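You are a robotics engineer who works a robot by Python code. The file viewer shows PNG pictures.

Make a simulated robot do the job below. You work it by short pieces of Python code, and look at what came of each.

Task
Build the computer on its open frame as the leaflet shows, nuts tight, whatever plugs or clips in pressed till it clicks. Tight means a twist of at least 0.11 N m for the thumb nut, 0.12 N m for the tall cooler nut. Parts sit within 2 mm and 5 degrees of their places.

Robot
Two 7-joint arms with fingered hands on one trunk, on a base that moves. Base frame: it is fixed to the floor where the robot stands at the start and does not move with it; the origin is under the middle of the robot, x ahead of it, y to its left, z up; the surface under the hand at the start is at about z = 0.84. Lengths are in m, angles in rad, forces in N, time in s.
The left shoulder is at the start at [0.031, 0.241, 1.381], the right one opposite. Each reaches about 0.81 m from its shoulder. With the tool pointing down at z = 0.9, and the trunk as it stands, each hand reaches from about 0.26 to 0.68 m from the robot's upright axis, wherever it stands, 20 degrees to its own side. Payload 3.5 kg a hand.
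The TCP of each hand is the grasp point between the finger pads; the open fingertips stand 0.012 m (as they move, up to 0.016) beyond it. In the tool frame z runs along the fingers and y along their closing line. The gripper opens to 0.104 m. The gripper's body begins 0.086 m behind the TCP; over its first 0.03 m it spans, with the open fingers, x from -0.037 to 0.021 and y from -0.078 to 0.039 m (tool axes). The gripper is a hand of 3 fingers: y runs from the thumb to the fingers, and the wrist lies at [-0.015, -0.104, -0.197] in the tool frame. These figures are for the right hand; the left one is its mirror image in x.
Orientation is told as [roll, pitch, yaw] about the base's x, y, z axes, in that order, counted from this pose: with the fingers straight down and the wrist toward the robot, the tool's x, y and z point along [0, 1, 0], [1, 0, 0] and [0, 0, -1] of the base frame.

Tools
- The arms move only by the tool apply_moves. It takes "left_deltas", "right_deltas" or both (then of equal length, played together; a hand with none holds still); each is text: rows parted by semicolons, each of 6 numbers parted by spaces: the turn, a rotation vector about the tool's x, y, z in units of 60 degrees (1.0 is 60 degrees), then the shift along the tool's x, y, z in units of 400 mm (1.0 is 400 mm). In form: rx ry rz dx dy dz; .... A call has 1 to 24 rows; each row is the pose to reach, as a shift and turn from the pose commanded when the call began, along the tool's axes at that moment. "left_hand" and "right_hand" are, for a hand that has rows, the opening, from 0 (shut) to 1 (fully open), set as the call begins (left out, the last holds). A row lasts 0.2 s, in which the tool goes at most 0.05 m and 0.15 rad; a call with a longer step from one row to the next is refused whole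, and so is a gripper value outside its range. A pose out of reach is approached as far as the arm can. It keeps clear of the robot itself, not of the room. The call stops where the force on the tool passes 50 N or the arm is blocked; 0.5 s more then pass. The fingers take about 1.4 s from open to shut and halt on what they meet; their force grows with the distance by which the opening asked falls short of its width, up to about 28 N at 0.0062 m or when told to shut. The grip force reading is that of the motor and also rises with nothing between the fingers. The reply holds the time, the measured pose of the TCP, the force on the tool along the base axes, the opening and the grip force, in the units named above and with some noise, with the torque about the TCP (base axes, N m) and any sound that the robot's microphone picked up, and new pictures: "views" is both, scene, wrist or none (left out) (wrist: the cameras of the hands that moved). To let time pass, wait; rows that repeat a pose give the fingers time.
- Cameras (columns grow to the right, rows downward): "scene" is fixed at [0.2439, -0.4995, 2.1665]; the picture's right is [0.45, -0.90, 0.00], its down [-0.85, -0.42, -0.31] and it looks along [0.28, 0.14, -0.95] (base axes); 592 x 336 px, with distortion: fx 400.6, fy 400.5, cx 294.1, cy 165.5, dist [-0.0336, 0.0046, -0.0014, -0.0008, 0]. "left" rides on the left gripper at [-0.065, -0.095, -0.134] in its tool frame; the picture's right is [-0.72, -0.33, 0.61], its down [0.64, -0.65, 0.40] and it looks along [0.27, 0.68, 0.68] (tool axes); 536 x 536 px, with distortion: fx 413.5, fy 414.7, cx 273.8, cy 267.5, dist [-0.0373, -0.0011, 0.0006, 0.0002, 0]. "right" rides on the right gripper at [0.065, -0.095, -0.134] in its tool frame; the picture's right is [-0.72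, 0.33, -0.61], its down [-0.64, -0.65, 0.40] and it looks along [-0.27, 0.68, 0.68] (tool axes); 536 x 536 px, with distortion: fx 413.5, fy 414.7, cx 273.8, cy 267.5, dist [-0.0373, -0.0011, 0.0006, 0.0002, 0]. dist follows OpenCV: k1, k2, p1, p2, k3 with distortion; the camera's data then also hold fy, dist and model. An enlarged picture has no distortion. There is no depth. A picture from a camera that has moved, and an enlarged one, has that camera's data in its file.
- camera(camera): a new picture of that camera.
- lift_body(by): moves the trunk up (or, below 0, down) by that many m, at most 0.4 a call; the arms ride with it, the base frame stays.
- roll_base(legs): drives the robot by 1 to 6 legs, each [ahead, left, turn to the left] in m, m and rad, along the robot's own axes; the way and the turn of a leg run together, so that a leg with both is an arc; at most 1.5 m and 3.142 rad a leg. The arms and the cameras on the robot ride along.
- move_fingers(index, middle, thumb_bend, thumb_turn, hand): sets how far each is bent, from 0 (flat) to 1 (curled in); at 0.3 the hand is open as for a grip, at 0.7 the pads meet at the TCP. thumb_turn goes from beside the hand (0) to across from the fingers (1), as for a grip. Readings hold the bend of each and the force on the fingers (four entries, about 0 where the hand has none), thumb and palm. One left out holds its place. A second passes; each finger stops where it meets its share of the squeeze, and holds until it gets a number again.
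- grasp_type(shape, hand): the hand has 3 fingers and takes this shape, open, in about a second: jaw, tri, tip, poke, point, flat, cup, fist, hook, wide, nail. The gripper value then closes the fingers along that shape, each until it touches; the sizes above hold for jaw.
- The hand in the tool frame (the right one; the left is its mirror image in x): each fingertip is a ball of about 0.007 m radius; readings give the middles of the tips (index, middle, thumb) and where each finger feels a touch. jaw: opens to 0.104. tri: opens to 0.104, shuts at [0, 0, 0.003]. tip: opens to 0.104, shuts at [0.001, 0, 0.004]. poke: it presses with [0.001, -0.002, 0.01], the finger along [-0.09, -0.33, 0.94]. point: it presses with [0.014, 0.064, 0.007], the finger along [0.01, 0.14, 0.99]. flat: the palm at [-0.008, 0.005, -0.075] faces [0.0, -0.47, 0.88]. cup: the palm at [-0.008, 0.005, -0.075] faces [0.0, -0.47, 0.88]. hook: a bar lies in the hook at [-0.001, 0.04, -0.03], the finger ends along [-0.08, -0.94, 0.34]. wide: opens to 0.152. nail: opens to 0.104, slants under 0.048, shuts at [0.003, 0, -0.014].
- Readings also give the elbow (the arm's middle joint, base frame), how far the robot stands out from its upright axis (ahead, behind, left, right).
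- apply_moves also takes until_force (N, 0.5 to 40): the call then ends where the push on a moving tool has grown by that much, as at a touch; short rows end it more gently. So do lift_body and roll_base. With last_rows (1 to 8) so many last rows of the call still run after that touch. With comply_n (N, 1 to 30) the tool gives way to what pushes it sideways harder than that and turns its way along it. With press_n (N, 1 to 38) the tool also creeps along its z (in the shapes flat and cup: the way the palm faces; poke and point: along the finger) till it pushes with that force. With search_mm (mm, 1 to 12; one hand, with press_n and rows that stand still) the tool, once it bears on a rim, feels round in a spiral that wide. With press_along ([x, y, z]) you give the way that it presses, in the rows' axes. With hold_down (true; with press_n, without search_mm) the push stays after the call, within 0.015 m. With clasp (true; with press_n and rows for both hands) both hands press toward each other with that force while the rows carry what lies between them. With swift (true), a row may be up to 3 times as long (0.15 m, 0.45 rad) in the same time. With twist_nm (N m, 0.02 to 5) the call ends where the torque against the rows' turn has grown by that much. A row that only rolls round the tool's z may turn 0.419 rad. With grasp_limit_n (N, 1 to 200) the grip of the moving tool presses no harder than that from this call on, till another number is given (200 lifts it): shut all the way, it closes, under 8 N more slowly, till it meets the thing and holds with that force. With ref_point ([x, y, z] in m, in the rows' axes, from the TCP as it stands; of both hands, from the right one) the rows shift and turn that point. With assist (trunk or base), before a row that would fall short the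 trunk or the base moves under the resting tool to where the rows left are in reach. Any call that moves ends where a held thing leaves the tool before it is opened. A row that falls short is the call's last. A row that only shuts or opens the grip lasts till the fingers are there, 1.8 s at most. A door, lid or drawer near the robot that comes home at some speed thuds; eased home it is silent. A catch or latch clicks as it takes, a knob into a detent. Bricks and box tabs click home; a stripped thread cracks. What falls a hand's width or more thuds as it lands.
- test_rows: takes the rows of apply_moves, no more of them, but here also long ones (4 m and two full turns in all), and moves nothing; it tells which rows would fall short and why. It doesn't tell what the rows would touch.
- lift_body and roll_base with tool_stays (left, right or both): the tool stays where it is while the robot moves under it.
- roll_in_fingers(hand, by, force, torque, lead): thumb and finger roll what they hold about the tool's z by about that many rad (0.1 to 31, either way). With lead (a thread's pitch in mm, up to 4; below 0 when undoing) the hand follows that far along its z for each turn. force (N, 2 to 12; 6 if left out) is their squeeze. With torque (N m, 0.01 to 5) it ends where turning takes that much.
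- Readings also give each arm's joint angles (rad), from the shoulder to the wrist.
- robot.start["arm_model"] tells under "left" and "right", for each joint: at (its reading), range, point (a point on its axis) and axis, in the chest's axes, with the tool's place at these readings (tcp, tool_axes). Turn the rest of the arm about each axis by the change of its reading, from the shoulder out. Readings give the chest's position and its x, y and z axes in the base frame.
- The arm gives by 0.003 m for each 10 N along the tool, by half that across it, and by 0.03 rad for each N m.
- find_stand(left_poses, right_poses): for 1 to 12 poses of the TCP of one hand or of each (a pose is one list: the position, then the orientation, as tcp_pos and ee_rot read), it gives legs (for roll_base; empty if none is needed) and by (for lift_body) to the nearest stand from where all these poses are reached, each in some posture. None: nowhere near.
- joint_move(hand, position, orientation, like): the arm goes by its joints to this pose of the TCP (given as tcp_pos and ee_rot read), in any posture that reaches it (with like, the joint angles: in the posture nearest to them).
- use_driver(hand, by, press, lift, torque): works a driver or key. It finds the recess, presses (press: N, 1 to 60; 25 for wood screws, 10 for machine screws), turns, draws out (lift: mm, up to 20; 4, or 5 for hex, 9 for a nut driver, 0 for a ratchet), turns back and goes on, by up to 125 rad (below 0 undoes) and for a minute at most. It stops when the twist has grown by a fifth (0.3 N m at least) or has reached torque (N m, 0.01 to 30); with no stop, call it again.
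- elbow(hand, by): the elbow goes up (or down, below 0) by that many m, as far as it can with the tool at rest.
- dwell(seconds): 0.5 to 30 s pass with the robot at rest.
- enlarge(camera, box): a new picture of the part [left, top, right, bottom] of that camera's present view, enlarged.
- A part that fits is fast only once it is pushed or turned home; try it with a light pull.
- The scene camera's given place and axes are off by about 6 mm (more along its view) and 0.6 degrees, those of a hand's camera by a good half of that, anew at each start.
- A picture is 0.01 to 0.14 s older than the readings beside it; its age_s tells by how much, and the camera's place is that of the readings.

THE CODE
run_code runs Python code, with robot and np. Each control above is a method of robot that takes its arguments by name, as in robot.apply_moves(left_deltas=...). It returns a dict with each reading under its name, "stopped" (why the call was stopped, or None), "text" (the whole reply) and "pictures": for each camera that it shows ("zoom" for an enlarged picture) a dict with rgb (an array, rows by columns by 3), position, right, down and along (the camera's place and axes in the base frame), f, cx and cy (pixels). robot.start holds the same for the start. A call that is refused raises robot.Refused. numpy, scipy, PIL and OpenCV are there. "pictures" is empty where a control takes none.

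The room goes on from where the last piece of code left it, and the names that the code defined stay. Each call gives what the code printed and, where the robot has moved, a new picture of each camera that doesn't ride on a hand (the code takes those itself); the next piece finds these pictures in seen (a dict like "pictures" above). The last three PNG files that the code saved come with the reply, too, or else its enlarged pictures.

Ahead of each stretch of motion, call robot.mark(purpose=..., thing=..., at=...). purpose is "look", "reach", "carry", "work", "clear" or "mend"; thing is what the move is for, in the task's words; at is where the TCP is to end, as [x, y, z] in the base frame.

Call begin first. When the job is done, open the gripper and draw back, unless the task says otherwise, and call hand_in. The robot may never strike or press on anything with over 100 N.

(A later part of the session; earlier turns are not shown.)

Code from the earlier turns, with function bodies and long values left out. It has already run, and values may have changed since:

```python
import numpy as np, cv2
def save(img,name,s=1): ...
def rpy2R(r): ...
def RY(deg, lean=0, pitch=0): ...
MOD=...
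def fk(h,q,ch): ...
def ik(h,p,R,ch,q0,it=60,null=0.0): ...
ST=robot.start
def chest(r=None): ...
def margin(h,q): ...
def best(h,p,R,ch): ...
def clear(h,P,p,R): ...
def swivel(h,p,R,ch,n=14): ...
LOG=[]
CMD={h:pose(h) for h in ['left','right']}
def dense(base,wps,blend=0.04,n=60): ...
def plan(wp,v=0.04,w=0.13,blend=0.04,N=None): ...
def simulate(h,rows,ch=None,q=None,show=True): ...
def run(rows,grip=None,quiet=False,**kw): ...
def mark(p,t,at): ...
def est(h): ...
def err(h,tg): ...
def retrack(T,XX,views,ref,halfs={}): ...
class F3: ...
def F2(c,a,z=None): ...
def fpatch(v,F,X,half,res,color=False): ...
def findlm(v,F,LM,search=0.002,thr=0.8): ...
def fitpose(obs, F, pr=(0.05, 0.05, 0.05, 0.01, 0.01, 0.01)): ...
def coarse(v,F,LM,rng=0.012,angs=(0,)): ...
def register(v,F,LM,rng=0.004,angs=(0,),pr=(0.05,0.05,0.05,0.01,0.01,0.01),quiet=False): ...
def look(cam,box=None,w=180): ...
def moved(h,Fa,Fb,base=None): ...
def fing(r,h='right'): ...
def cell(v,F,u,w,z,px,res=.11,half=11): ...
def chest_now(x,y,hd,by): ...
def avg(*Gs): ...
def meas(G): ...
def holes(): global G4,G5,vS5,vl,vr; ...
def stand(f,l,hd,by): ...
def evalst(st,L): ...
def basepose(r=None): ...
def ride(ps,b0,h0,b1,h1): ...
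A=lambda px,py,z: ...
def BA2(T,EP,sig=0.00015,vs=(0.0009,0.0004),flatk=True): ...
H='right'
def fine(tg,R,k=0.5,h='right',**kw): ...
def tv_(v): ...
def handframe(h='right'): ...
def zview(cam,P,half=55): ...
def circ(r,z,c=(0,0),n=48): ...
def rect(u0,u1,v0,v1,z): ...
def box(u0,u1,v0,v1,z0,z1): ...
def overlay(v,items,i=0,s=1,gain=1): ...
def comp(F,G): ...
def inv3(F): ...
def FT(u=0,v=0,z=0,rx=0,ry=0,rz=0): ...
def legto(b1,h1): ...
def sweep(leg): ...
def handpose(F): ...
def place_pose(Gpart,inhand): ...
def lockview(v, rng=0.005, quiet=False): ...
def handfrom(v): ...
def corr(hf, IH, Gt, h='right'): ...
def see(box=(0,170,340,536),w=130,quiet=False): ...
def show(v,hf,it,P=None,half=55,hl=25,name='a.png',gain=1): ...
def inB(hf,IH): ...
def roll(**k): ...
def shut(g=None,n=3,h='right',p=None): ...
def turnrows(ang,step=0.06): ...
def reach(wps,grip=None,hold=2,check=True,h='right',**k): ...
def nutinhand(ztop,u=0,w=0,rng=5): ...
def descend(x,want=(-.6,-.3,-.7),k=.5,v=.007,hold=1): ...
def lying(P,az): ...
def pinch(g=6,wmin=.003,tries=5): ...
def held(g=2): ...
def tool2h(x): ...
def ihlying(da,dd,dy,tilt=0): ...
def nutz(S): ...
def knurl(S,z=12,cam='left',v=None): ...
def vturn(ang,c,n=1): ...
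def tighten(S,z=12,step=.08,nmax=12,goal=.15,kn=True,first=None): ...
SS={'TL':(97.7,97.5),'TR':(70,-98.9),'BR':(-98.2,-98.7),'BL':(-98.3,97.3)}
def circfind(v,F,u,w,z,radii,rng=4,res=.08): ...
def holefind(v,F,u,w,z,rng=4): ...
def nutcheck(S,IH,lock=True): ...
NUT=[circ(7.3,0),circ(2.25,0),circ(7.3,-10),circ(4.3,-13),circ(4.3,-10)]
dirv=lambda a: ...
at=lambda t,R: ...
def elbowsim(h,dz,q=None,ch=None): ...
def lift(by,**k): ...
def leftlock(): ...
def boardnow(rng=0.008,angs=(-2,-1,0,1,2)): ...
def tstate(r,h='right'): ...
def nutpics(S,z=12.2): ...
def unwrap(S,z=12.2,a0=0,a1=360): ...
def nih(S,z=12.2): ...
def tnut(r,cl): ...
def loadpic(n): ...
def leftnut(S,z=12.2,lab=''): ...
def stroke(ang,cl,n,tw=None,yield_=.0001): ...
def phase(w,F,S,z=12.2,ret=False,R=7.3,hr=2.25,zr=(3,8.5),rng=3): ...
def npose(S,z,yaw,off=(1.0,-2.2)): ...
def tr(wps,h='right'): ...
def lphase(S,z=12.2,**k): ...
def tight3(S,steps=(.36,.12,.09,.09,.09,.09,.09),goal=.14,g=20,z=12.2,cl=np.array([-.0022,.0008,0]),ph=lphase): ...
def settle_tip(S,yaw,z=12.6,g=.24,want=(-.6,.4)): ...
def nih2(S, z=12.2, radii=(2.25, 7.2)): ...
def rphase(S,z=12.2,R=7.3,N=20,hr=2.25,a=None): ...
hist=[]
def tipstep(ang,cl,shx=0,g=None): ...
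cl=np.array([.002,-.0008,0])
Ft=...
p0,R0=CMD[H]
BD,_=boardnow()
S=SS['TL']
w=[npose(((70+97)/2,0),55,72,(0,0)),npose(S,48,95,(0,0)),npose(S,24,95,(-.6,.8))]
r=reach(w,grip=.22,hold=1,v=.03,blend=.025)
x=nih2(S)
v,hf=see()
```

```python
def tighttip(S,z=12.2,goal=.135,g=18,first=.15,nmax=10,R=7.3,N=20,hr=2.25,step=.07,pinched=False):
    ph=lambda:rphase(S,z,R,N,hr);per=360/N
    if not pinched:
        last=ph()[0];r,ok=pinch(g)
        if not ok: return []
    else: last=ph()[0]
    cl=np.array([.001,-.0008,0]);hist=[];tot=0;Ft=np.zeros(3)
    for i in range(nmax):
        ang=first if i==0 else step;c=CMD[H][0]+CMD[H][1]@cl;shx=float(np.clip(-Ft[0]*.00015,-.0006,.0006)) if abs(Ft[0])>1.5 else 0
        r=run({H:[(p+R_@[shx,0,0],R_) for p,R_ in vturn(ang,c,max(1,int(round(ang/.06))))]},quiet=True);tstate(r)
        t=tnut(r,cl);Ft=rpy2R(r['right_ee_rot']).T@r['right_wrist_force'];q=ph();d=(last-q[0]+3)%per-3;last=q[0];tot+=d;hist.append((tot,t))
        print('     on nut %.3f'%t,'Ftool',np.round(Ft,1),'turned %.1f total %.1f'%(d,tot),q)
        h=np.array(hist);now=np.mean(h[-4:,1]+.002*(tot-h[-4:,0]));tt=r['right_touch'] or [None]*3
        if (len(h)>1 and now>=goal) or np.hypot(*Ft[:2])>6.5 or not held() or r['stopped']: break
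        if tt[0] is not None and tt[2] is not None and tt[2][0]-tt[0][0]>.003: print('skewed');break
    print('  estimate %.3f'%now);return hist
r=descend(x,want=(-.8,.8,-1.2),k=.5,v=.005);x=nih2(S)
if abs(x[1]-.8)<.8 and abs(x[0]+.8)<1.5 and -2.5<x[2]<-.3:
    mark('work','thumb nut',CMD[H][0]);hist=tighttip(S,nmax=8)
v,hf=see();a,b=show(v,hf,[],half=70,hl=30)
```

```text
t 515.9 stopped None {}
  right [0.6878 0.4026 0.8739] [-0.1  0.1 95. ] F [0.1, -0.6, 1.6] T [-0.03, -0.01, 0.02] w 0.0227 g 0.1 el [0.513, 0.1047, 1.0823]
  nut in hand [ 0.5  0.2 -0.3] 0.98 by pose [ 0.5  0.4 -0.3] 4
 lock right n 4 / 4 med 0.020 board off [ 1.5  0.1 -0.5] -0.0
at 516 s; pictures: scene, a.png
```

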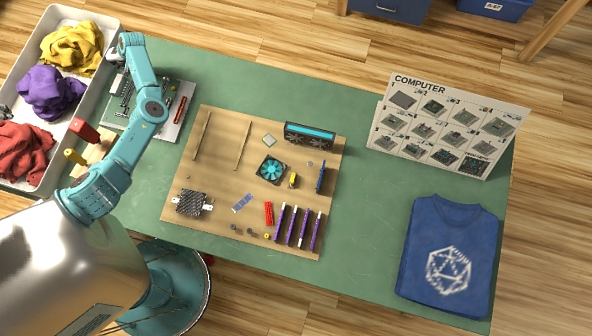

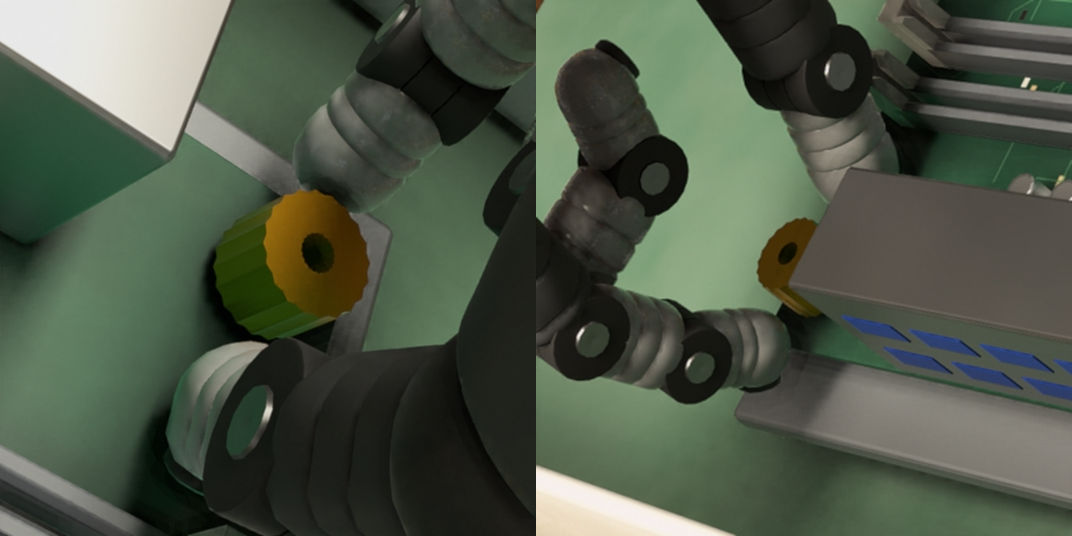

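```python
mark('work','thumb nut',CMD[H][0]);print(rphase(S))
p0,R0=CMD[H];CMD[H]=CMD[H];r=run({H:[(p0+R0@[-.0006,.001,-.0013],R0)]*2},quiet=True);x=nih2(S)
if abs(x[1]-.7)<.9 and -2.6<x[2]<-.4: hist=tighttip(S,nmax=8)
v,hf=see();a,b=show(v,hf,[],half=70,hl=30)
```

```text
(2.88, 0.14, 7.29, 289)
  nut in hand [-1.31  1.34 -2.48] 0.99 by pose [-1.4  1.4 -2.5] 4
t 517.6 stopped None {}
  right [0.6906 0.4043 0.8753] [-0.1  0.1 95. ] F [0.1, 0.4, -0.6] T [0.03, -0.02, -0.01] w 0.0119 g 17.9 el [0.5161, 0.1061, 1.0874]
    [0.68, 0.95, 0.65, 1.0] [[0.0013, 0.01, 0.0043], [-0.0087, -0.0042, -0.05], [0.0001, -0.0128, 0.002]] [14.1, 0.0, 0.0, 0.1, 14.1, 0.0] [[0.0007, 0.0058, 0.0037], None, [-0.0001, -0.0082, 0.0021]]
  t 518.4 None yaw 86.3 T [0.02, 0.01, 0.0] F [0.7, -1.9, -0.3] w 0.01 [15.1, 0.0, 0.0, 0.1, 17.0, 0.0] [[1.4, 5.4, 3.6], None, [-0.2, -8.2, 2.5]] {}
     on nut -0.003 Ftool [-0.8 -1.9  0.3] turned -0.5 total -0.5 (3.59, 0.15, 7.35, 153)
  t 519.6 None yaw 82.4 T [0.01, 0.03, 0.02] F [0.3, -2.7, -0.3] w 0.0106 [15.3, 0.0, 0.1, 0.0, 18.1, 0.0] [[2.6, 4.6, 3.0], None, [-0.2, -9.4, 2.3]] {}
     on nut 0.017 Ftool [-0.7 -2.6  0.3] turned 0.9 total 0.3 (2.73, 0.14, 7.17, 158)
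  t 520.3 None yaw 78.2 T [-0.02, -0.01, 0.03] F [3.7, -2.1, -0.2] w 0.0106 [14.7, 0.1, 0.0, 0.0, 17.0, 0.0] [[2.7, 5.1, 2.8], None, [0.8, -10.2, 2.0]] {}
     on nut 0.025 Ftool [-4.1 -1.3  0.2] turned -0.0 total 0.3 (2.75, 0.14, 7.27, 144)
  t 521.0 None yaw 74.5 T [-0.02, 0.02, 0.1] F [2.6, -1.9, 0.1] w 0.009 [18.5, 0.0, 0.0, 0.0, 21.3, 0.1] [[1.1, 5.3, 2.7], None, [0.1, -8.6, 2.8]] {}
     on nut 0.096 Ftool [-3.  -1.1 -0.1] turned 4.5 total 4.9 (-1.8, 0.12, 7.13, 96)
  t 521.8 None yaw 70.4 T [0.0, -0.03, 0.14] F [4.5, -4.2, -0.1] w 0.0089 [16.1, 0.0, 0.1, 0.0, 20.1, 0.1] [[2.7, 4.9, 4.8], None, [0.8, -9.1, 3.1]] {}
     on nut 0.133 Ftool [-5.6 -2.4  0.1] turned 3.8 total 8.6 (-5.57, 0.05, 7.01, 94)
  t 522.3 None yaw 66.5 T [0.01, -0.06, 0.16] F [4.4, -5.9, -0.4] w 0.0089 [15.8, 0.0, 0.0, 0.1, 20.4, 0.0] [[2.0, 4.6, 3.8], None, [0.9, -9.1, 3.6]] {}
     on nut 0.151 Ftool [-6.4 -3.7  0.4] turned 4.1 total 12.7 (8.31, 0.09, 7.07, 104)
  estimate 0.114
Traceback (most recent call last):
  File "code28", line 71, in register
    o=findlm(v,G,LM,s);G,r=fitpose([(v,o)],G,pr)
                           ~~~~~~~^^^^^^^^^^^^^^
  File "code28", line 53, in fitpose
    s=least_squares(res,np.zeros(6),x_scale=1e-3);r=np.linalg.norm(e(s.x),axis=1)
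  File "code28", line 51, in res
    r=e(d)/1e-4;r=r/(1+(r**2).sum(1,keepdims=True)/4)**.4
      ~^^^
  File "code28", line 49, in e
    return np.vstack(o)
           ~~~~~~~~~^^^
ValueError: need at least one array to concatenate
at 522 s; pictures: scene, 2223_zoom.png, 2224_zoom.png, 2225_zoom.png
```

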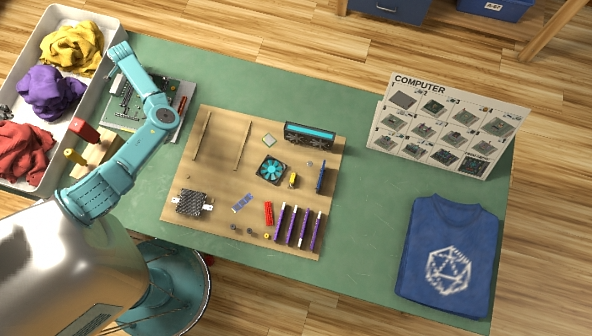

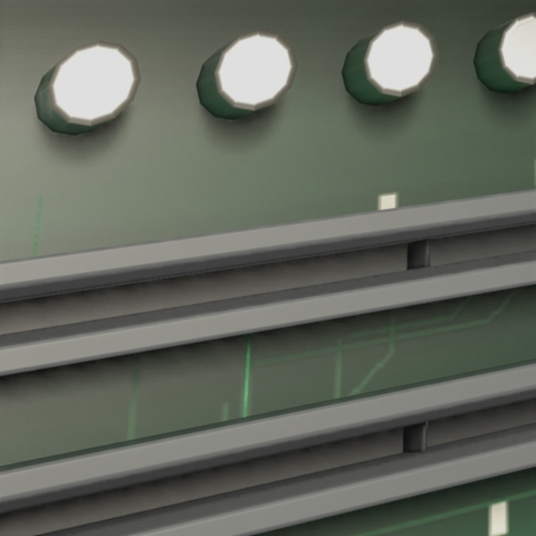

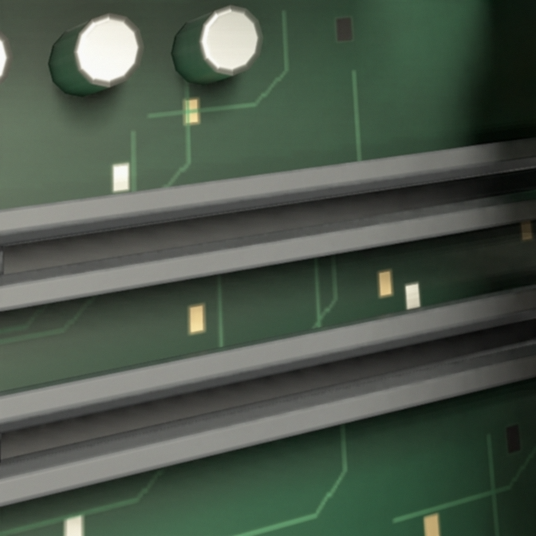

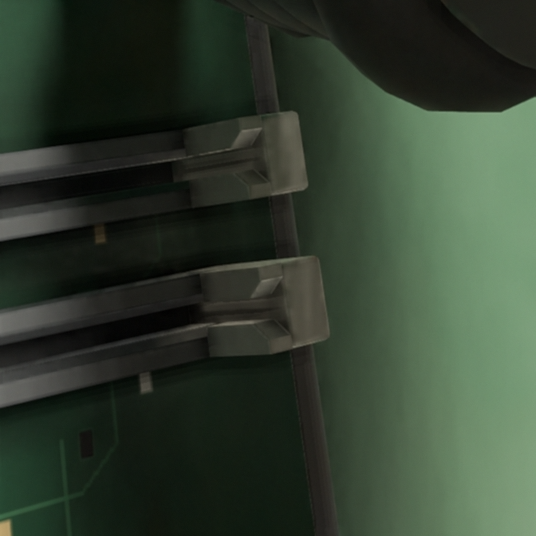

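```python
cl=np.array([.0014,-.002,0]);c=CMD[H][0]+CMD[H][1]@cl
r=run({H:[(p+R_@[-.0011,-.0006,0],R_) for p,R_ in vturn(.07,c,1)]},quiet=True);tstate(r);print(tnut(r,cl),rphase(S),rpy2R(r['right_ee_rot']).T@r['right_wrist_force'])
a=zview(H,BD.mm(*S,12),50);save(a.ps[0],'a.png')
```

```text
t 522.8 None yaw 62.5 T [0.04, 0.01, 0.11] F [3.4, -2.5, 0.3] w 0.0089 [17.5, 0.0, 0.1, 0.0, 19.3, 0.0] [[3.2, 5.8, 3.7], None, [0.7, -8.9, 2.0]] {}
0.10075221776825516 (4.79, 0.1, 7.13, 121) [-4.1707 -0.648  -0.2923]
at 523 s; pictures: scene, a.png
```

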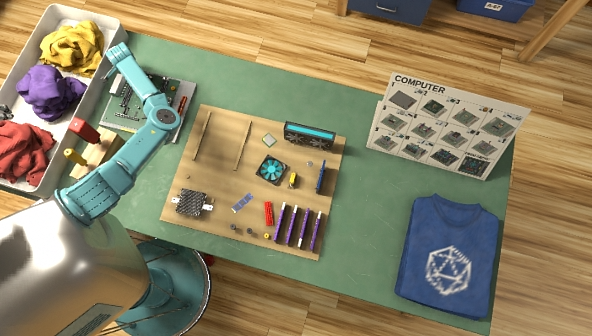

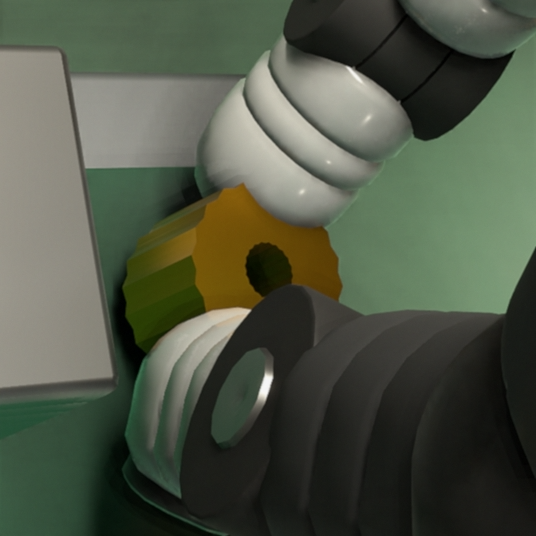

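```python
for i in range(2):
    c=CMD[H][0]+CMD[H][1]@cl;Ft=rpy2R(ST['right_ee_rot']).T@ST['right_wrist_force']
    r=run({H:[(p+R_@[-.0004 if Ft[0]<-3 else 0,0,0],R_) for p,R_ in vturn(.07,c,1)]},quiet=True);tstate(r);Ft=rpy2R(r['right_ee_rot']).T@r['right_wrist_force'];print(tnut(r,cl),rphase(S),Ft)
    tt=r['right_touch']
    if not held() or tt[2][0]-tt[0][0]>.002 or abs(Ft[0])>6: break
a=zview(H,BD.mm(*S,12),50);save(a.ps[0],'a.png')
```

```text
t 523.2 None yaw 58.7 T [-0.01, -0.04, 0.13] F [2.6, -2.1, -0.2] w 0.0089 [17.6, 0.0, 0.1, 0.1, 19.7, 0.1] [[3.0, 5.7, 3.8], None, [0.8, -8.7, 1.3]] {}
0.12275568187880763 (2.04, 0.13, 7.14, 119) [-3.3126 -0.4419  0.2033]
  t 523.9 None yaw 54.7 T [-0.02, 0.01, 0.17] F [0.2, -1.6, 0.8] w 0.0089 [17.9, 0.0, 0.1, 0.0, 20.0, 0.0] [[2.5, 6.3, 3.7], None, [0.7, -9.3, 2.3]] {}
0.1661574711056339 (-1.24, 0.14, 7.14, 127) [-1.0902 -1.1879 -0.8002]
at 524 s; pictures: scene, a.png
```

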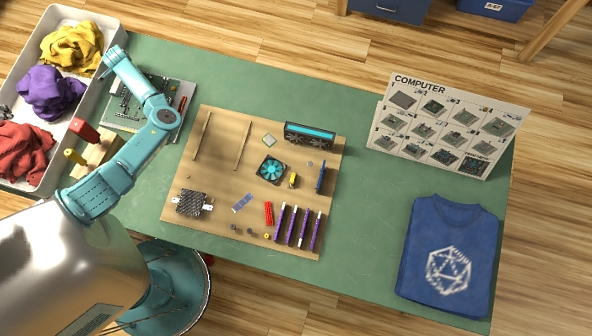

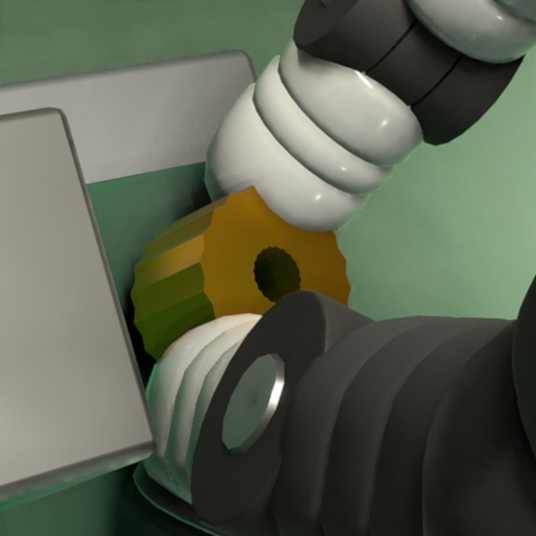

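```python
mark('clear','thumb nut',CMD[H][0]+[0,0,.04])
r=run({H:[CMD[H]]},grip={H:.2},quiet=True);tstate(r)
BD,_=boardnow();S=SS['BR'];p0,R0=CMD[H]
w=[(p0+[0,0,.045],R0),npose((-70,-70),55,88,(0,0)),npose(S,22,92,(-.8,.8))];tr(w);mark('reach','thumb nut',npose(S,13.4,92)[0])
r=reach(w,grip=.22,hold=1,v=.035,blend=.025);x=nih2(S);print(rphase(S))
a=zview(H,BD.mm(*S,12),50);save(a.ps[0],'a.png')
```

```text
t 525.4 None yaw 54.3 T [0.02, 0.0, 0.01] F [0.0, 0.1, -0.9] w 0.0224 [0.1, 0.0, 0.0, 0.0, 0.1, 0.0] [] {}
  board moved F3 t=[ 0.1  -0.09  0.37] rpy=[ 0.   -0.03  0.03] 16
every row is in reach
right rows 11 err 0.0001 margin 0.39 clear 0.040 bask row 0 elbow [ 0.498  -0.119   1.2831] q [ 0.72  1.94 -1.38  2.12  2.12 -0.18 -0.82]
t 528.8 stopped None {}
  right [0.5394 0.1697 0.8869] [ 0.   0.  91.7] F [0.1, -0.3, 0.3] T [0.0, 0.0, -0.03] w 0.0235 g 0.1 el [0.4952, -0.1231, 1.2804]
  err right [ 2.2 -1.1  1.1 -0.4  0.6 -4.8]
  nut in hand [ -0.14   1.72 -11.53] 0.93 by pose [  0.3   2.9 -11.5] 1
(-7.56, 0.14, 7.21, 321)
at 529 s; pictures: scene, a.png
```

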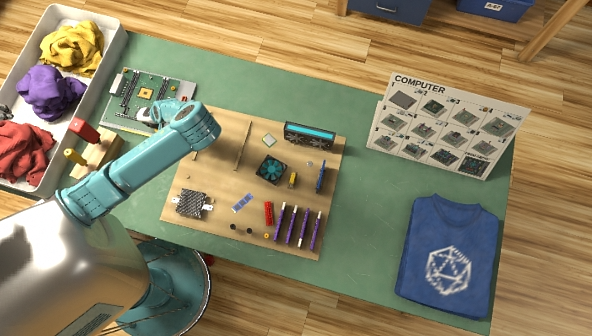

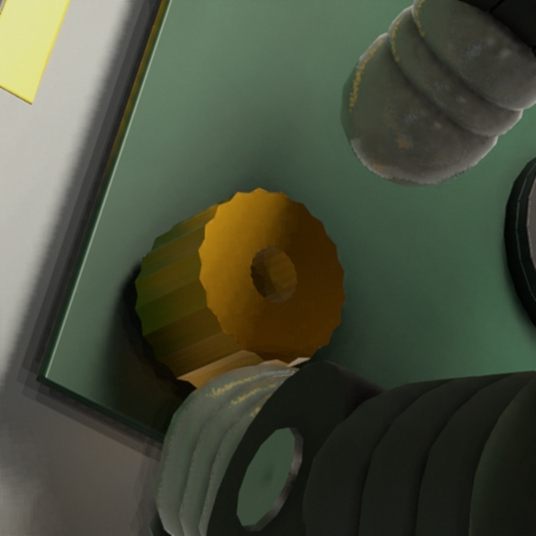

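```python
def tighttip(S,z=12.2,goal=.135,g=18,first=.2,nmax=10,R=7.3,N=20,hr=2.25,step=.07,pinched=False,cl=np.array([.0013,-.0015,0]),k=.002):
    ph=lambda:rphase(S,z,R,N,hr);per=360/N;last=ph()[0]
    if not pinched:
        r,ok=pinch(g)
        if not ok: return []
    hist=[];tot=0;Ft=np.zeros(3);now=0
    for i in range(nmax):
        ang=first if i==0 else step;c=CMD[H][0]+CMD[H][1]@cl
        sh=np.array([np.clip(Ft[0]*.00012,-.0006,.0006) if abs(Ft[0])>3.5 else 0,np.clip(Ft[1]*.00012,-.0006,.0006) if abs(Ft[1])>3 else 0,0])
        r=run({H:[(p+R_@sh,R_) for p,R_ in vturn(ang,c,max(1,int(round(ang/.06))))]},quiet=True);tstate(r)
        t=tnut(r,cl);Ft=rpy2R(r['right_ee_rot']).T@r['right_wrist_force'];q=ph();d=(last-q[0]+3)%per-3;last=q[0];tot+=d;hist.append((tot,t,d))
        print('     on nut %.3f'%t,'Ftool',np.round(Ft,1),'turned %.1f total %.1f'%(d,tot),q)
        h=np.array(hist);hh=h[h[:,2]>1.8][-5:];hh=hh if len(hh)>=2 else h[-2:];now=np.mean(hh[:,1]+k*(tot-hh[:,0]));tt=r['right_touch'] or [None]*3
        if (len(h)>1 and now>=goal) or np.hypot(*Ft[:2])>7.5 or not held() or r['stopped']: break
        if tt[0] is not None and tt[2] is not None and (tt[2][0]-tt[0][0]>.003 or abs(tt[2][0]+tt[0][0]-.002)>.0055): print('skewed');break
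    print('  estimate %.3f'%now);return hist
r=descend(x,want=(-.8,.8,-1.5),k=.5,v=.005);x=nih2(S)
if abs(x[1]-.8)<.8 and abs(x[0]+.8)<1.5 and -2.8<x[2]<-.5:
    mark('work','thumb nut',CMD[H][0]);hist=tighttip(S,nmax=7,goal=.13)
a=zview(H,BD.mm(*S,12),50);save(a.ps[0],'a.png')
```

```text
t 529.7 stopped None {}
  right [0.5382 0.1717 0.8745] [ 0.  -0.1 91.7] F [0.1, -0.2, -0.3] T [0.01, 0.01, 0.0] w 0.0235 g 0.0 el [0.5023, -0.1189, 1.2723]
  nut in hand [-0.69  1.05 -0.44] 0.88 by pose [-1.   1.7 -0.4] 1
at 530 s; pictures: scene, a.png
```

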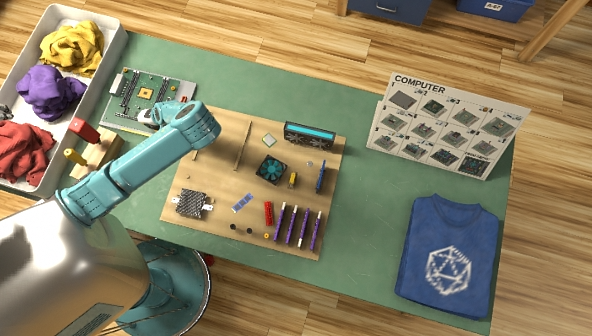

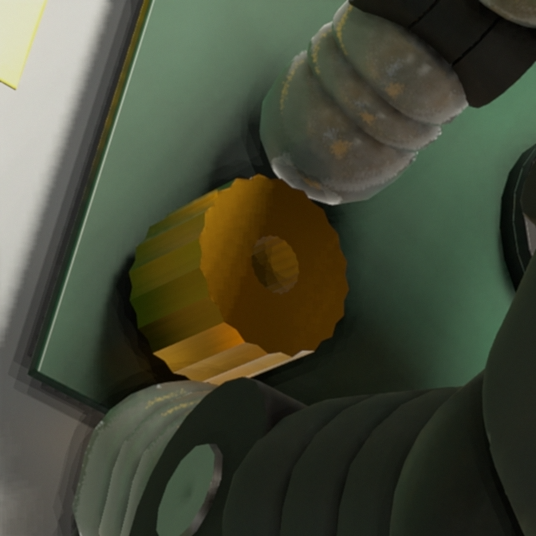

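```python
mark('work','thumb nut',CMD[H][0]);p0,R0=CMD[H]
r=run({H:[(p0+[0,0,.0007],R0)]},grip={H:0},grasp_limit_n=18,quiet=True);tstate(r)
if not held(11): r,ok=pinch(18)
hist=tighttip(S,nmax=7,goal=.13,pinched=True)
a=zview(H,BD.mm(*S,12),50);save(a.ps[0],'a.png')
```

```text
t 531.0 None yaw 91.6 T [0.02, -0.01, -0.07] F [2.1, 0.5, -0.4] w 0.011 [15.6, 0.0, 0.0, 0.1, 14.6, 0.0] [[3.5, 6.2, 4.1], None, [0.2, -7.2, 1.8]] {}
  t 532.7 None yaw 80.5 T [0.02, -0.05, -0.01] F [3.1, -0.8, -0.1] w 0.0095 [15.2, 0.0, 0.1, 0.0, 16.0, 0.0] [[3.1, 6.1, 4.2], None, [0.8, -8.6, 1.5]] {}
     on nut -0.015 Ftool [-3.2 -0.3  0.1] turned 0.7 total 0.7 (-7.51, 0.11, 7.22, 133)
  t 533.3 None yaw 76.6 T [0.01, -0.03, 0.03] F [1.6, 0.6, 0.2] w 0.01 [17.2, 0.0, 0.0, 0.0, 16.5, 0.0] [[2.8, 5.7, 4.3], None, [1.3, -8.1, 2.1]] {}
     on nut 0.029 Ftool [-1.4  1.  -0.2] turned -0.6 total 0.1 (-6.9, 0.14, 7.37, 146)
  t 533.8 None yaw 72.5 T [0.02, -0.02, 0.08] F [1.2, -1.1, 0.8] w 0.0102 [16.6, 0.0, 0.0, 0.0, 16.9, 0.1] [[3.4, 6.1, 4.8], None, [2.4, -7.7, 1.9]] {}
     on nut 0.077 Ftool [-1.5 -0.7 -0.8] turned 1.0 total 1.1 (-7.92, 0.14, 7.29, 161)
  t 534.4 None yaw 68.6 T [0.03, -0.05, 0.14] F [2.0, -1.8, 0.2] w 0.0102 [16.9, 0.1, 0.0, 0.0, 18.5, 0.1] [[3.4, 6.7, 3.9], None, [2.7, -7.6, 1.9]] {}
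     on nut 0.135 Ftool [-2.5 -0.9 -0.2] turned 1.4 total 2.5 (8.66, 0.14, 7.28, 152)
  t 534.9 None yaw 64.5 T [0.03, 0.01, 0.14] F [3.2, -3.5, 0.2] w 0.0102 [16.7, 0.1, 0.0, 0.1, 19.1, 0.0] [[2.4, 6.1, 3.7], None, [2.5, -9.3, 1.8]] {}
     on nut 0.131 Ftool [-4.4 -1.8 -0.2] turned 2.9 total 5.4 (5.74, 0.14, 7.25, 150)
  estimate 0.136
at 535 s; pictures: scene, a.png
```

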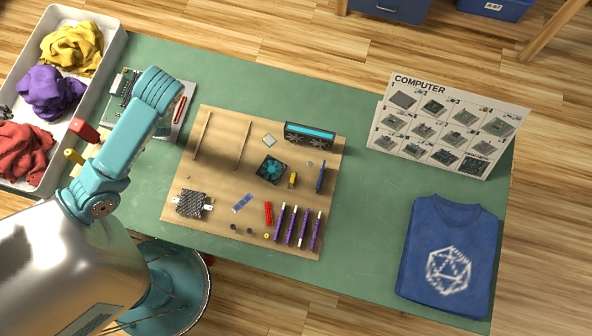

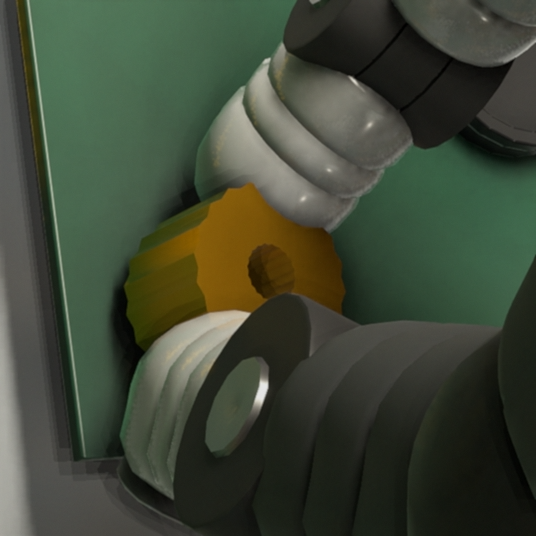

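```python
cl=np.array([.0022,-.0015,0]);c=CMD[H][0]+CMD[H][1]@cl
r=run({H:[(p+R_@[-.0002,0,0],R_) for p,R_ in vturn(.08,c,1)]},quiet=True);tstate(r);print(tnut(r,cl),rphase(S))
mark('clear','thumb nut',CMD[H][0]+[0,0,.04])
r=run({H:[CMD[H]]},grip={H:.24});print(rphase(S),r['right_joint angles']);BD,_=boardnow()
print(MOD[H]['rg'])
```

```text
t 535.4 None yaw 59.9 T [0.04, 0.0, 0.12] F [3.0, -0.1, 0.2] w 0.0102 [18.3, 0.0, 0.1, 0.0, 18.1, 0.0] [[2.7, 5.7, 4.0], None, [2.1, -8.0, 1.9]] {}
0.11914690804573622 (1.52, 0.15, 7.34, 147)
t 537.4 stopped None {}
  right [0.5398 0.1714 0.8748] [-0.1 -0.1 59.7] F [1.0, -0.4, 0.0] T [0.02, -0.04, -0.02] w 0.0246 g 0.1 el [0.5191, -0.0191, 1.3388]
(2.3, 0.14, 7.29, 290) [-0.187, 2.119, -0.84, 2.314, 2.623, 0.545, -0.648]
  board moved F3 t=[-0.01 -0.06  0.42] rpy=[ 0.   -0.03 -0.  ] 16
[[-1.1519  2.9671]
 [-0.4014  2.5656]
 [-2.5656  2.5656]
 [ 0.0349  2.5133]
 [-2.8623  2.8623]
 [-2.0071  2.0071]
 [-3.002   3.002 ]]
at 537 s; pictures: scene, 2315_zoom.png, 2316_zoom.png, 2317_zoom.png
```

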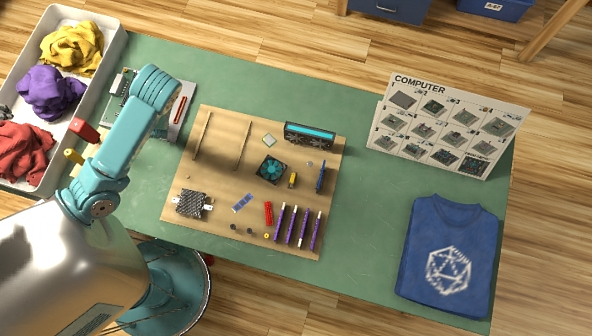

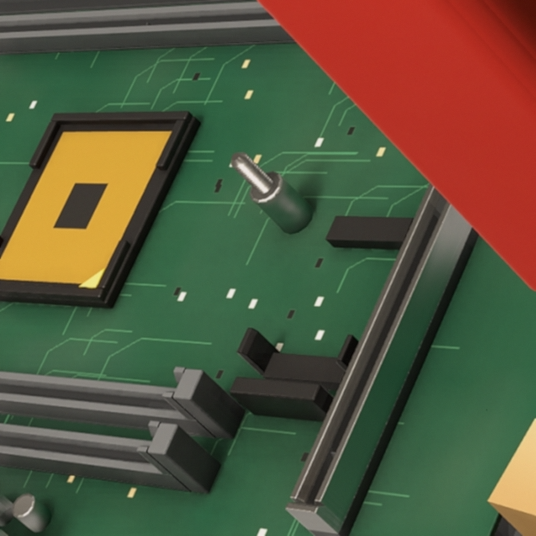

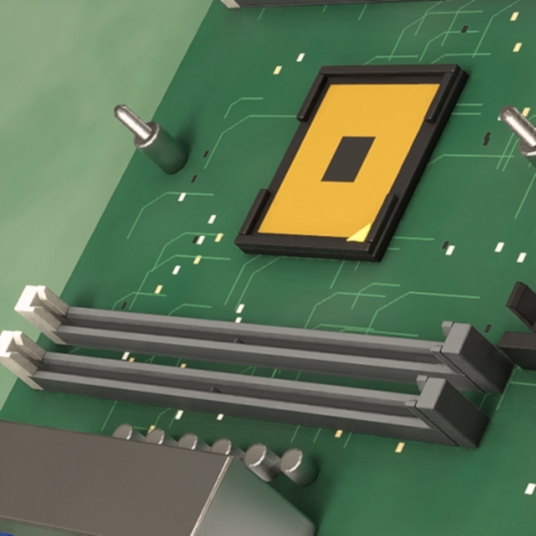

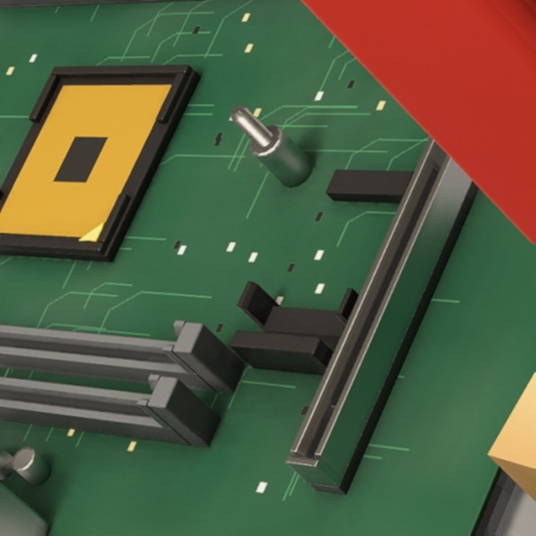

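```python
for i,r in enumerate(LOG[:100]):
    if 'right_ft_torque' in r and r['right_shape']=='tip' and (r['right_tcp_pos'][1]<.1 or r['right_tcp_pos'][2]>.885):
        print(i,r['time'],r['right_tcp_pos'],np.round(np.degrees(r['right_ee_rot'])),r['right_gripper_width'],np.array(r['right_finger forces'])[[0,4]],[t[0] for t in r['right_fingertips']][::2],[None if x is None else np.round(np.array(x)*1e3,1).tolist() for x in (r.get('right_touch') or [])][::2],(r['stopped'] or '')[:60])
N4=np.array([.381,-.3382,.8587]);p0,R0=CMD[H]
w=[(p0+[0,0,.05],R0),(np.array([.47,-.1,.97]),RY(35)),(N4+[0,0,.06],RY(8)),(N4+[0,0,.012],RY(8))];tr(w);simulate(H,plan({H:w})[H])
```

```text
12 22.8 [0.6376, -0.1384, 0.897] [ 0.  0. 12.] 0.1037 [0.1 0.1] [0.0017, 0.0001] [] 
13 25.1 [0.6373, -0.1403, 0.8684] [ 0. -0. 12.] 0.073 [0.6 0.3] [0.0006, -0.0001] [[3.6, 49.2, 10.4], [4.1, -50.6, 11.4]] stopped in row 6 (right hand): the force on the tool changed
14 25.9 [0.6393, -0.1417, 0.8701] [ 0. -0. 12.] 0.0557 [0.  0.3] [-0.0003, -0.0009] [] 
15 26.8 [0.6393, -0.1419, 0.8701] [-0. -0. 12.] 0.0468 [17.3 17.8] [-0.0002, 0.0] [[0.4, 25.4, 3.9], [-0.3, -28.4, 3.4]] 
16 27.9 [0.6405, -0.1421, 0.8915] [-0. -0. 12.] 0.0463 [17.3 17.7] [-0.0002, 0.0] [[-0.8, 25.2, 3.5], [-0.1, -28.3, 2.8]] 
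17 30.5 [0.6411, -0.1431, 1.0477] [-0.  0. 12.] 0.0463 [17.4 17.8] [-0.0002, 0.0] [[0.1, 25.2, 4.7], [0.3, -27.4, 3.4]] 
18 32.1 [0.6555, -0.0976, 1.1127] [-0. -0. 10.] 0.0463 [17.3 17.8] [0.001, 0.0] [[1.7, 25.1, 4.4], [0.2, -27.9, 2.7]] 
19 34.5 [0.6014, 0.1885, 1.1125] [-0. -0. 10.] 0.0463 [17.3 17.9] [0.001, 0.0] [[0.4, 25.4, 4.4], [0.0, -27.8, 3.1]] 
20 37.0 [0.6002, 0.1892, 0.954] [-0. -0. 10.] 0.0463 [17.1 17.8] [0.001, 0.0] [[0.9, 25.2, 4.2], [0.2, -27.6, 2.8]] 
21 39.4 [0.6392, 0.1911, 0.892] [ 0.  0. 10.] 0.0462 [16.8 18.1] [0.0004, 0.0] [[0.0, 25.0, 3.7], [0.0, -28.9, 3.1]] 
22 40.4 [0.6394, 0.1915, 0.8863] [0. 0. 9.] 0.0463 [16.8 18.1] [0.0014, 0.0] [[1.0, 24.9, 3.9], [0.0, -29.7, 3.3]] 
27 51.5 [0.4836, -0.134, 0.9054] [-0. -0. 40.] 0.0653 [0.1 0.1] [-0.0004, 0.0] [] 
28 52.8 [0.4848, -0.136, 0.8613] [-0. -0. 40.] 0.0289 [0. 0.] [0.0, 0.0002] [] 
29 53.3 [0.4839, -0.1353, 0.8593] [-0. -0. 40.] 0.0291 [0.1 1.4] [0.0003, -0.0003] [None, [3.0, -27.1, 13.4]] 
30 54.0 [0.4843, -0.1348, 0.8596] [-0. -0. 40.] 0.0154 [1.8 0. ] [0.0005, 0.0002] [[3.7, 19.6, 12.9], None] 
31 55.4 [0.4847, -0.1353, 0.8596] [-0.  0. 40.] 0.008 [10.8  8.7] [0.0008, 0.0003] [[2.2, 8.7, 5.9], [-0.1, -6.7, 2.7]] 
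32 57.1 [0.4977, -0.159, 0.9492] [ 0.  0. 40.] 0.0063 [8.5 8.6] [0.0008, 0.0001] [[1.5, 6.7, 4.0], [-0.2, -7.3, 3.7]] 
33 60.1 [0.5924, 0.3164, 0.9485] [-0. -0. 95.] 0.0066 [9.1 9.1] [0.0008, 0.0001] [[1.3, 7.1, 4.3], [0.3, -7.3, 2.5]] 
34 62.1 [0.6931, 0.3988, 0.8958] [-0.  0. 95.] 0.0066 [8.9 9.1] [0.0008, 0.0001] [[1.3, 8.5, 3.5], [0.2, -7.2, 3.5]] 
49 192.5 [0.69, 0.4023, 0.898] [-0. -0. 45.] 0.0145 [0.1 0. ] [0.0001, -0.0001] [] 
50 197.3 [0.6777, -0.3003, 0.8784] [ -0.  -0. -65.] 0.0254 [0. 0.] [-0.0001, 0.0001] [] 
51 198.3 [0.677, -0.2993, 0.8588] [ -0.  -0. -65.] 0.0255 [0.1 0. ] [-0.0001, 0.0001] [] 
52 200.2 [0.6771, -0.2993, 0.8589] [ -0.  -0. -65.] 0.0 [0.  0.1] [0.0009, 0.0006] [] stopped in row 1 (right hand): the held thing left the tool;
53 201.1 [0.6772, -0.2993, 0.859] [ -0.  -0. -65.] 0.0 [0. 0.] [0.0023, -0.0001] [] 
54 204.8 [0.6997, 0.2059, 0.8967] [-0. -0. 12.] 0.0 [0. 0.] [0.0023, -0.0001] [] 
55 208.7 [0.6563, -0.3168, 0.8723] [ 40.   0. -54.] 0.0281 [0.1 0. ] [0.0002, -0.0006] [] 
56 210.5 [0.6569, -0.3147, 0.8588] [ 40.   0. -54.] 0.028 [0.  0.6] [0.0002, -0.0006] [None, [-6.4, -23.6, 10.8]] stopped in row 6 (right hand): the force on the tool changed
57 212.0 [0.657, -0.3148, 0.8589] [ 40.   0. -54.] 0.0082 [3.3 3.4] [0.0012, 0.0] [[1.2, 5.7, 4.5], [0.6, -9.1, 5.7]] 
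58 212.6 [0.657, -0.3148, 0.859] [ 40.   0. -54.] 0.0077 [3.3 3.5] [0.0012, 0.0004] [[1.2, 4.6, 4.8], [-0.3, -9.1, 5.3]] 
59 213.1 [0.657, -0.3148, 0.859] [ 40.   0. -54.] 0.0077 [3.4 3.4] [0.0012, 0.0004] [[1.7, 5.9, 4.9], [0.2, -8.8, 4.6]] 
60 213.6 [0.657, -0.3148, 0.859] [ 40.   0. -54.] 0.0077 [3.3 3.5] [0.0012, 0.0004] [[0.8, 4.7, 4.4], [0.2, -9.0, 5.2]] 
61 214.1 [0.657, -0.3148, 0.859] [ 40.   0. -54.] 0.0077 [3.3 3.5] [0.0012, 0.0004] [[0.5, 4.3, 4.5], [-0.9, -8.5, 4.6]] 
62 214.6 [0.657, -0.3148, 0.859] [ 40.   0. -54.] 0.0077 [3.2 3.2] [0.0012, 0.0004] [[1.1, 5.4, 4.5], [0.2, -9.6, 4.1]] 
63 215.9 [0.6577, -0.3145, 0.8798] [ 40.   0. -54.] 0.0077 [3.1 3.1] [0.0002, 0.0013] [[0.5, 4.7, 4.4], [0.1, -9.4, 3.9]] 
64 220.9 [0.697, 0.208, 0.8912] [-50.   0.  77.] 0.0086 [2.9 2.8] [0.0013, 0.0013] [[1.1, 5.2, 4.8], [-0.4, -7.8, 3.8]] 
65 221.2 [0.6969, 0.208, 0.8914] [-50.   0.  77.] 0.0086 [2.9 2.8] [0.0013, 0.0011] [[1.0, 4.6, 5.0], [0.2, -7.8, 3.6]] 
80 296.6 [0.6367, -0.3716, 0.88] [  0.  -0. -12.] 0.0277 [0.1 0. ] [0.0001, -0.0006] [] 
81 297.9 [0.635, -0.374, 0.8583] [  0.  -0. -12.] 0.0277 [1. 0.] [0.0001, -0.0006] [[2.9, 22.4, 11.5], None] 
82 298.4 [0.6361, -0.3734, 0.8585] [  0.  -0. -12.] 0.028 [0.7 0.1] [0.0001, -0.0006] [[3.7, 23.1, 11.6], None] 
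83 299.9 [0.6363, -0.3733, 0.8584] [  0.  -0. -12.] 0.0108 [6.3 5.9] [0.0018, 0.0006] [[2.3, 6.0, 4.0], [2.2, -8.6, 3.2]] 
84 301.2 [0.6358, -0.3726, 0.8891] [  0.  -0. -12.] 0.01 [2.7 2.8] [0.0009, -0.0002] [[1.7, 6.2, 3.9], [2.5, -8.7, 3.4]] 
85 303.3 [0.5953, -0.1827, 0.9508] [-0. -0.  7.] 0.0 [0. 0.] [0.0023, -0.0002] [] stopped in row 9 (right hand): the held thing left the tool;
86 305.0 [0.5916, -0.1408, 0.8742] [-12.   0.   8.] 0.0253 [0.  0.1] [-0.0001, -0.0005] [] 
87 308.2 [0.6211, -0.1476, 0.8584] [-35.  -0.  -9.] 0.027 [0.1 0.1] [-0.0001, -0.0005] [] 
88 309.7 [0.6157, -0.1417, 0.8574] [-35.  -0.  -9.] 0.0265 [0.8 0.9] [-0.0001, -0.0019] [[1.5, 23.5, 13.0], [2.7, -25.0, 12.1]] 
89 310.4 [0.6183, -0.1413, 0.8578] [-35.  -0.  -9.] 0.0107 [2.8 0.4] [0.0009, 0.0] [[2.9, 17.6, 13.6], [3.2, -15.7, 10.0]] 
90 311.3 [0.6183, -0.1424, 0.8583] [-35.  -0.  -9.] 0.0086 [11.4  8.6] [0.0005, -0.0005] [[1.3, 8.3, 5.3], [0.4, -7.3, 3.0]] 
91 312.9 [0.6169, -0.1429, 0.8918] [-35.  -0.  -9.] 0.0074 [4.6 4.7] [0.0016, -0.0003] [[-0.1, 6.3, 4.0], [0.9, -7.5, 3.4]] 
92 314.6 [0.6167, -0.1418, 0.9816] [-35.  -0.  -9.] 0.0074 [4.6 4.6] [0.0016, -0.0003] [[0.2, 6.3, 4.1], [0.7, -8.0, 4.2]] 
93 318.5 [0.5394, 0.1707, 0.891] [55.  0. 39.] 0.0068 [4.7 4.8] [0.0015, -0.0001] [[-0.5, 5.5, 4.3], [1.4, -7.3, 3.4]] 
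99 383.1 [0.5364, 0.1747, 0.8921] [-0. -0. 77.] 0.0198 [0. 0.] [0.0007, 0.0004] [] 
right hand would fall short: row 2 (row 2: joint 4 at its end (1 is at the shoulder); short by 0.201 m and 0.314 rad; another posture of the arm reaches the last pose; with assist the robot looks for a place from which the rows are in reach)
right rows 17 err 0.1048 margin 0.00 clear 0.054 ram row 16 elbow [ 0.3319 -0.2092  1.3631] q [ 0.92  2.57 -2.57  1.87  1.16  0.38  0.68]
at 537 s; pictures: scene
```

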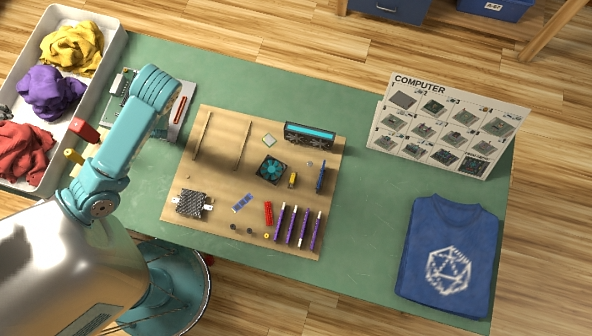

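```python
b_,h_=basepose();print(b_,np.degrees(h_),ST['chest position'][2]-1.382)
q0=np.array(ST['right_joint angles'])
for by in (-.09,-.05,0):
    ch=chest_now(b_[0],b_[1],h_,by);print('by',by)
    for nm,(p,R) in dict(N4=(N4,RY(8)),BL150=npose(SS['BL'],13,150),BL135=npose(SS['BL'],13,135),BL110=npose(SS['BL'],13,110)).items():
        print('  ',nm,[s[:4] for s in swivel(H,p,R,ch,8) if s[2]>.25][:3])
ch=chest_now(b_[0],b_[1],h_,-.05);p1=CMD[H][0]+[0,0,.05-.165+.22];print(p1)
q1,e,P=ik(H,p1,CMD[H][1],ch,q0);print(q1,e,P[3])
qN=best(H,N4+[0,0,.09],RY(8),ch);print(qN[0],qN[1],qN[2][3])
for s in np.linspace(0,1,11):
    x,R,P,_=fk(H,q1+(qN[1]-q1)*s,ch);print(np.round(x,3),np.round(R[:,2],2),np.round(P[3],2),clear(H,P,x,R))
```

```text
[0.0033 0.078  0.    ] 65.61898856653836 -0.16989999999999994
by -0.09
   N4 [(np.float64(0.042), 'ram', np.float64(0.29), [0.17, -0.11, 1.03]), (np.float64(0.042), 'ram', np.float64(0.32), [0.43, -0.2, 1.22])]
   BL150 [(np.float64(0.027), 'bask', np.float64(0.7), [0.53, 0.08, 1.2]), (np.float64(0.027), 'bask', np.float64(0.48), [0.46, 0.07, 1.09]), (np.float64(0.027), 'bask', np.float64(0.62), [0.48, 0.07, 1.11])]
   BL135 [(np.float64(0.032), 'bask', np.float64(0.93), [0.51, 0.04, 1.14]), (np.float64(0.032), 'bask', np.float64(0.76), [0.48, 0.04, 1.1]), (np.float64(0.032), 'bask', np.float64(0.43), [0.42, 0.07, 1.05])]
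   BL110 [(np.float64(0.022), 'red', np.float64(0.47), [0.36, 0.06, 1.01]), (np.float64(0.022), 'red', np.float64(0.86), [0.54, 0.03, 1.22]), (np.float64(0.022), 'red', np.float64(0.6), [0.39, 0.04, 1.03])]
by -0.05
   N4 []
   BL150 [(np.float64(0.027), 'bask', np.float64(0.28), [0.38, 0.27, 1.25]), (np.float64(0.027), 'bask', np.float64(0.59), [0.5, 0.08, 1.19]), (np.float64(0.027), 'bask', np.float64(0.27), [0.51, 0.12, 1.25])]
   BL135 [(np.float64(0.032), 'bask', np.float64(0.61), [0.43, 0.06, 1.1]), (np.float64(0.032), 'bask', np.float64(0.76), [0.5, 0.05, 1.18]), (np.float64(0.032), 'bask', np.float64(0.63), [0.44, 0.06, 1.1])]
   BL110 [(np.float64(0.022), 'red', np.float64(0.86), [0.42, 0.02, 1.09]), (np.float64(0.022), 'red', np.float64(1.01), [0.47, 0.0, 1.14]), (np.float64(0.022), 'red', np.float64(0.8), [0.41, 0.02, 1.08])]
by 0
   N4 []
   BL150 []
   BL135 [(np.float64(0.032), 'bask', np.float64(0.48), [0.37, 0.12, 1.13]), (np.float64(0.032), 'bask', np.float64(0.48), [0.47, 0.07, 1.21]), (np.float64(0.032), 'bask', np.float64(0.34), [0.35, 0.24, 1.22])]
   BL110 [(np.float64(0.022), 'red', np.float64(0.78), [0.41, 0.03, 1.13]), (np.float64(0.022), 'red', np.float64(0.77), [0.51, 0.06, 1.26]), (np.float64(0.022), 'red', np.float64(0.78), [0.43, 0.02, 1.15])]
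[0.5378 0.1703 0.9816]
[-0.3587  2.0643 -0.6846  2.2396  2.7393  0.5202 -0.7405] 5.4482107394494276e-05 [ 0.519 -0.031  1.438]
0.30228456206557563 [ 1.8593  1.8792  1.9121  1.6879 -1.1103 -1.6001 -2.6997] [ 0.4477 -0.2003  1.2945]
[0.538 0.17  0.982] [-0.  0. -1.] [ 0.52 -0.03  1.44] (np.float64(0.12449760103852348), 'red')
[0.54  0.324 1.116] [ 0.27  0.38 -0.88] [ 0.51 -0.05  1.45] (np.float64(0.11610328396445782), 'red')
[0.537 0.4   1.293] [ 0.51  0.72 -0.47] [ 0.5  -0.07  1.46] (np.float64(0.20045292667482165), 'red')
[0.527 0.398 1.498] [0.57 0.81 0.16] [ 0.49 -0.1   1.46] (np.float64(0.3566253592576416), 'red')
[0.495 0.3   1.71 ] [0.39 0.53 0.75] [ 0.47 -0.13  1.46] (np.float64(0.37200685014419305), 'red')
[0.425 0.089 1.867] [0.05 0.01 1.  ] [ 0.46 -0.16  1.45] (np.float64(0.3760638524095517), 'red')
[ 0.328 -0.196  1.886] [-0.27 -0.51  0.82] [ 0.45 -0.18  1.43] (np.float64(0.37769523701424834), 'red')
[ 0.247 -0.459  1.724] [-0.46 -0.83  0.33] [ 0.44 -0.2   1.4 ] (np.float64(0.3764850907006405), 'red')
[ 0.227 -0.588  1.429] [-0.46 -0.85 -0.28] [ 0.44 -0.21  1.36] (np.float64(0.37234705432359916), 'red')
[ 0.282 -0.533  1.129] [-0.28 -0.55 -0.79] [ 0.44 -0.21  1.33] (np.float64(0.30357131151154365), 'ram')
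[ 0.381 -0.338  0.949] [-0.  0. -1.] [ 0.45 -0.2   1.29] (np.float64(0.129545746036545), 'talln')
at 537 s; pictures: none, as the robot has not moved
```

```python
qn=np.array([-.4,.42,.6,1.99,.92,-1.19,-.54])
def viaik(path,ch,q=qn,null=.05):
    q=q.copy();worst=9;cl_=(9,'');emax=0
    X,Rs=dense(path[0],path[1:],n=8);Rs=Rs.as_matrix();q,e,P=ik(H,X[0],Rs[0],ch,q)
    for p,R in zip(X,Rs):
        q,e,P=ik(H,p,R,ch,q,it=4,null=null);q,e,P=ik(H,p,R,ch,q,it=20);emax=max(emax,e);worst=min(worst,margin(H,q));cl_=min(cl_,clear(H,P,p,R))
    return round(emax,4),round(float(worst),2),round(float(margin(H,q)),2),round(float(cl_[0]),3),cl_[1],np.round(q,2),np.round(P[3],2)
for by in (-.17,-.12,-.08):
    ch=chest_now(b_[0],b_[1],h_,by)
    for y in (20,30,42):
        print(by,y,viaik([(CMD[H][0]+[0,0,.06],RY(60)),(np.array([.55,-.12,.96]),RY(50)),(N4+[0,0,.07],RY(y)),(N4,RY(y))],ch))
q=elbowsim(H,-.25);print(q,fk(H,q,chest())[2][3])
```

```text
-0.17 20 (np.float64(0.0), 0.09, 0.2, 0.03, 'cool', array([-0.77, -0.2 ,  1.96,  1.55,  1.48, -1.48, -1.17]), array([ 0.12, -0.17,  1.03]))
-0.17 30 (np.float64(0.0), 0.09, 0.25, 0.03, 'cool', array([-0.82, -0.15,  1.92,  1.46,  1.55, -1.55, -1.33]), array([ 0.13, -0.18,  1.04]))
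-0.17 42 (np.float64(0.0), 0.09, 0.28, 0.03, 'cool', array([-0.87, -0.09,  1.86,  1.36,  1.61, -1.63, -1.52]), array([ 0.14, -0.2 ,  1.05]))
-0.12 20 (np.float64(0.0), 0.18, 0.2, 0.041, 'ram', array([-0.73, -0.2 ,  1.9 ,  1.48,  1.44, -1.4 , -1.25]), array([ 0.12, -0.16,  1.06]))
-0.12 30 (np.float64(0.0), 0.18, 0.25, 0.04, 'ram', array([-0.78, -0.15,  1.86,  1.39,  1.5 , -1.47, -1.41]), array([ 0.13, -0.18,  1.07]))
-0.12 42 (np.float64(0.0), 0.18, 0.32, 0.039, 'ram', array([-0.83, -0.08,  1.8 ,  1.29,  1.55, -1.55, -1.6 ]), array([ 0.15, -0.2 ,  1.08]))
-0.08 20 (np.float64(0.0), 0.16, 0.21, 0.041, 'ram', array([-0.71, -0.19,  1.84,  1.4 ,  1.42, -1.31, -1.32]), array([ 0.12, -0.16,  1.09]))
-0.08 30 (np.float64(0.0), 0.22, 0.27, 0.04, 'ram', array([-0.75, -0.13,  1.8 ,  1.32,  1.48, -1.39, -1.48]), array([ 0.14, -0.18,  1.1 ]))
-0.08 42 (np.float64(0.0), 0.26, 0.34, 0.039, 'ram', array([-0.8 , -0.06,  1.75,  1.21,  1.53, -1.48, -1.67]), array([ 0.15, -0.2 ,  1.11]))
[ 0.1218  2.0085 -1.0158  2.314   2.8801  0.4698 -1.0198] [ 0.5141 -0.0645  1.3154]
at 537 s; pictures: none, as the robot has not moved
```

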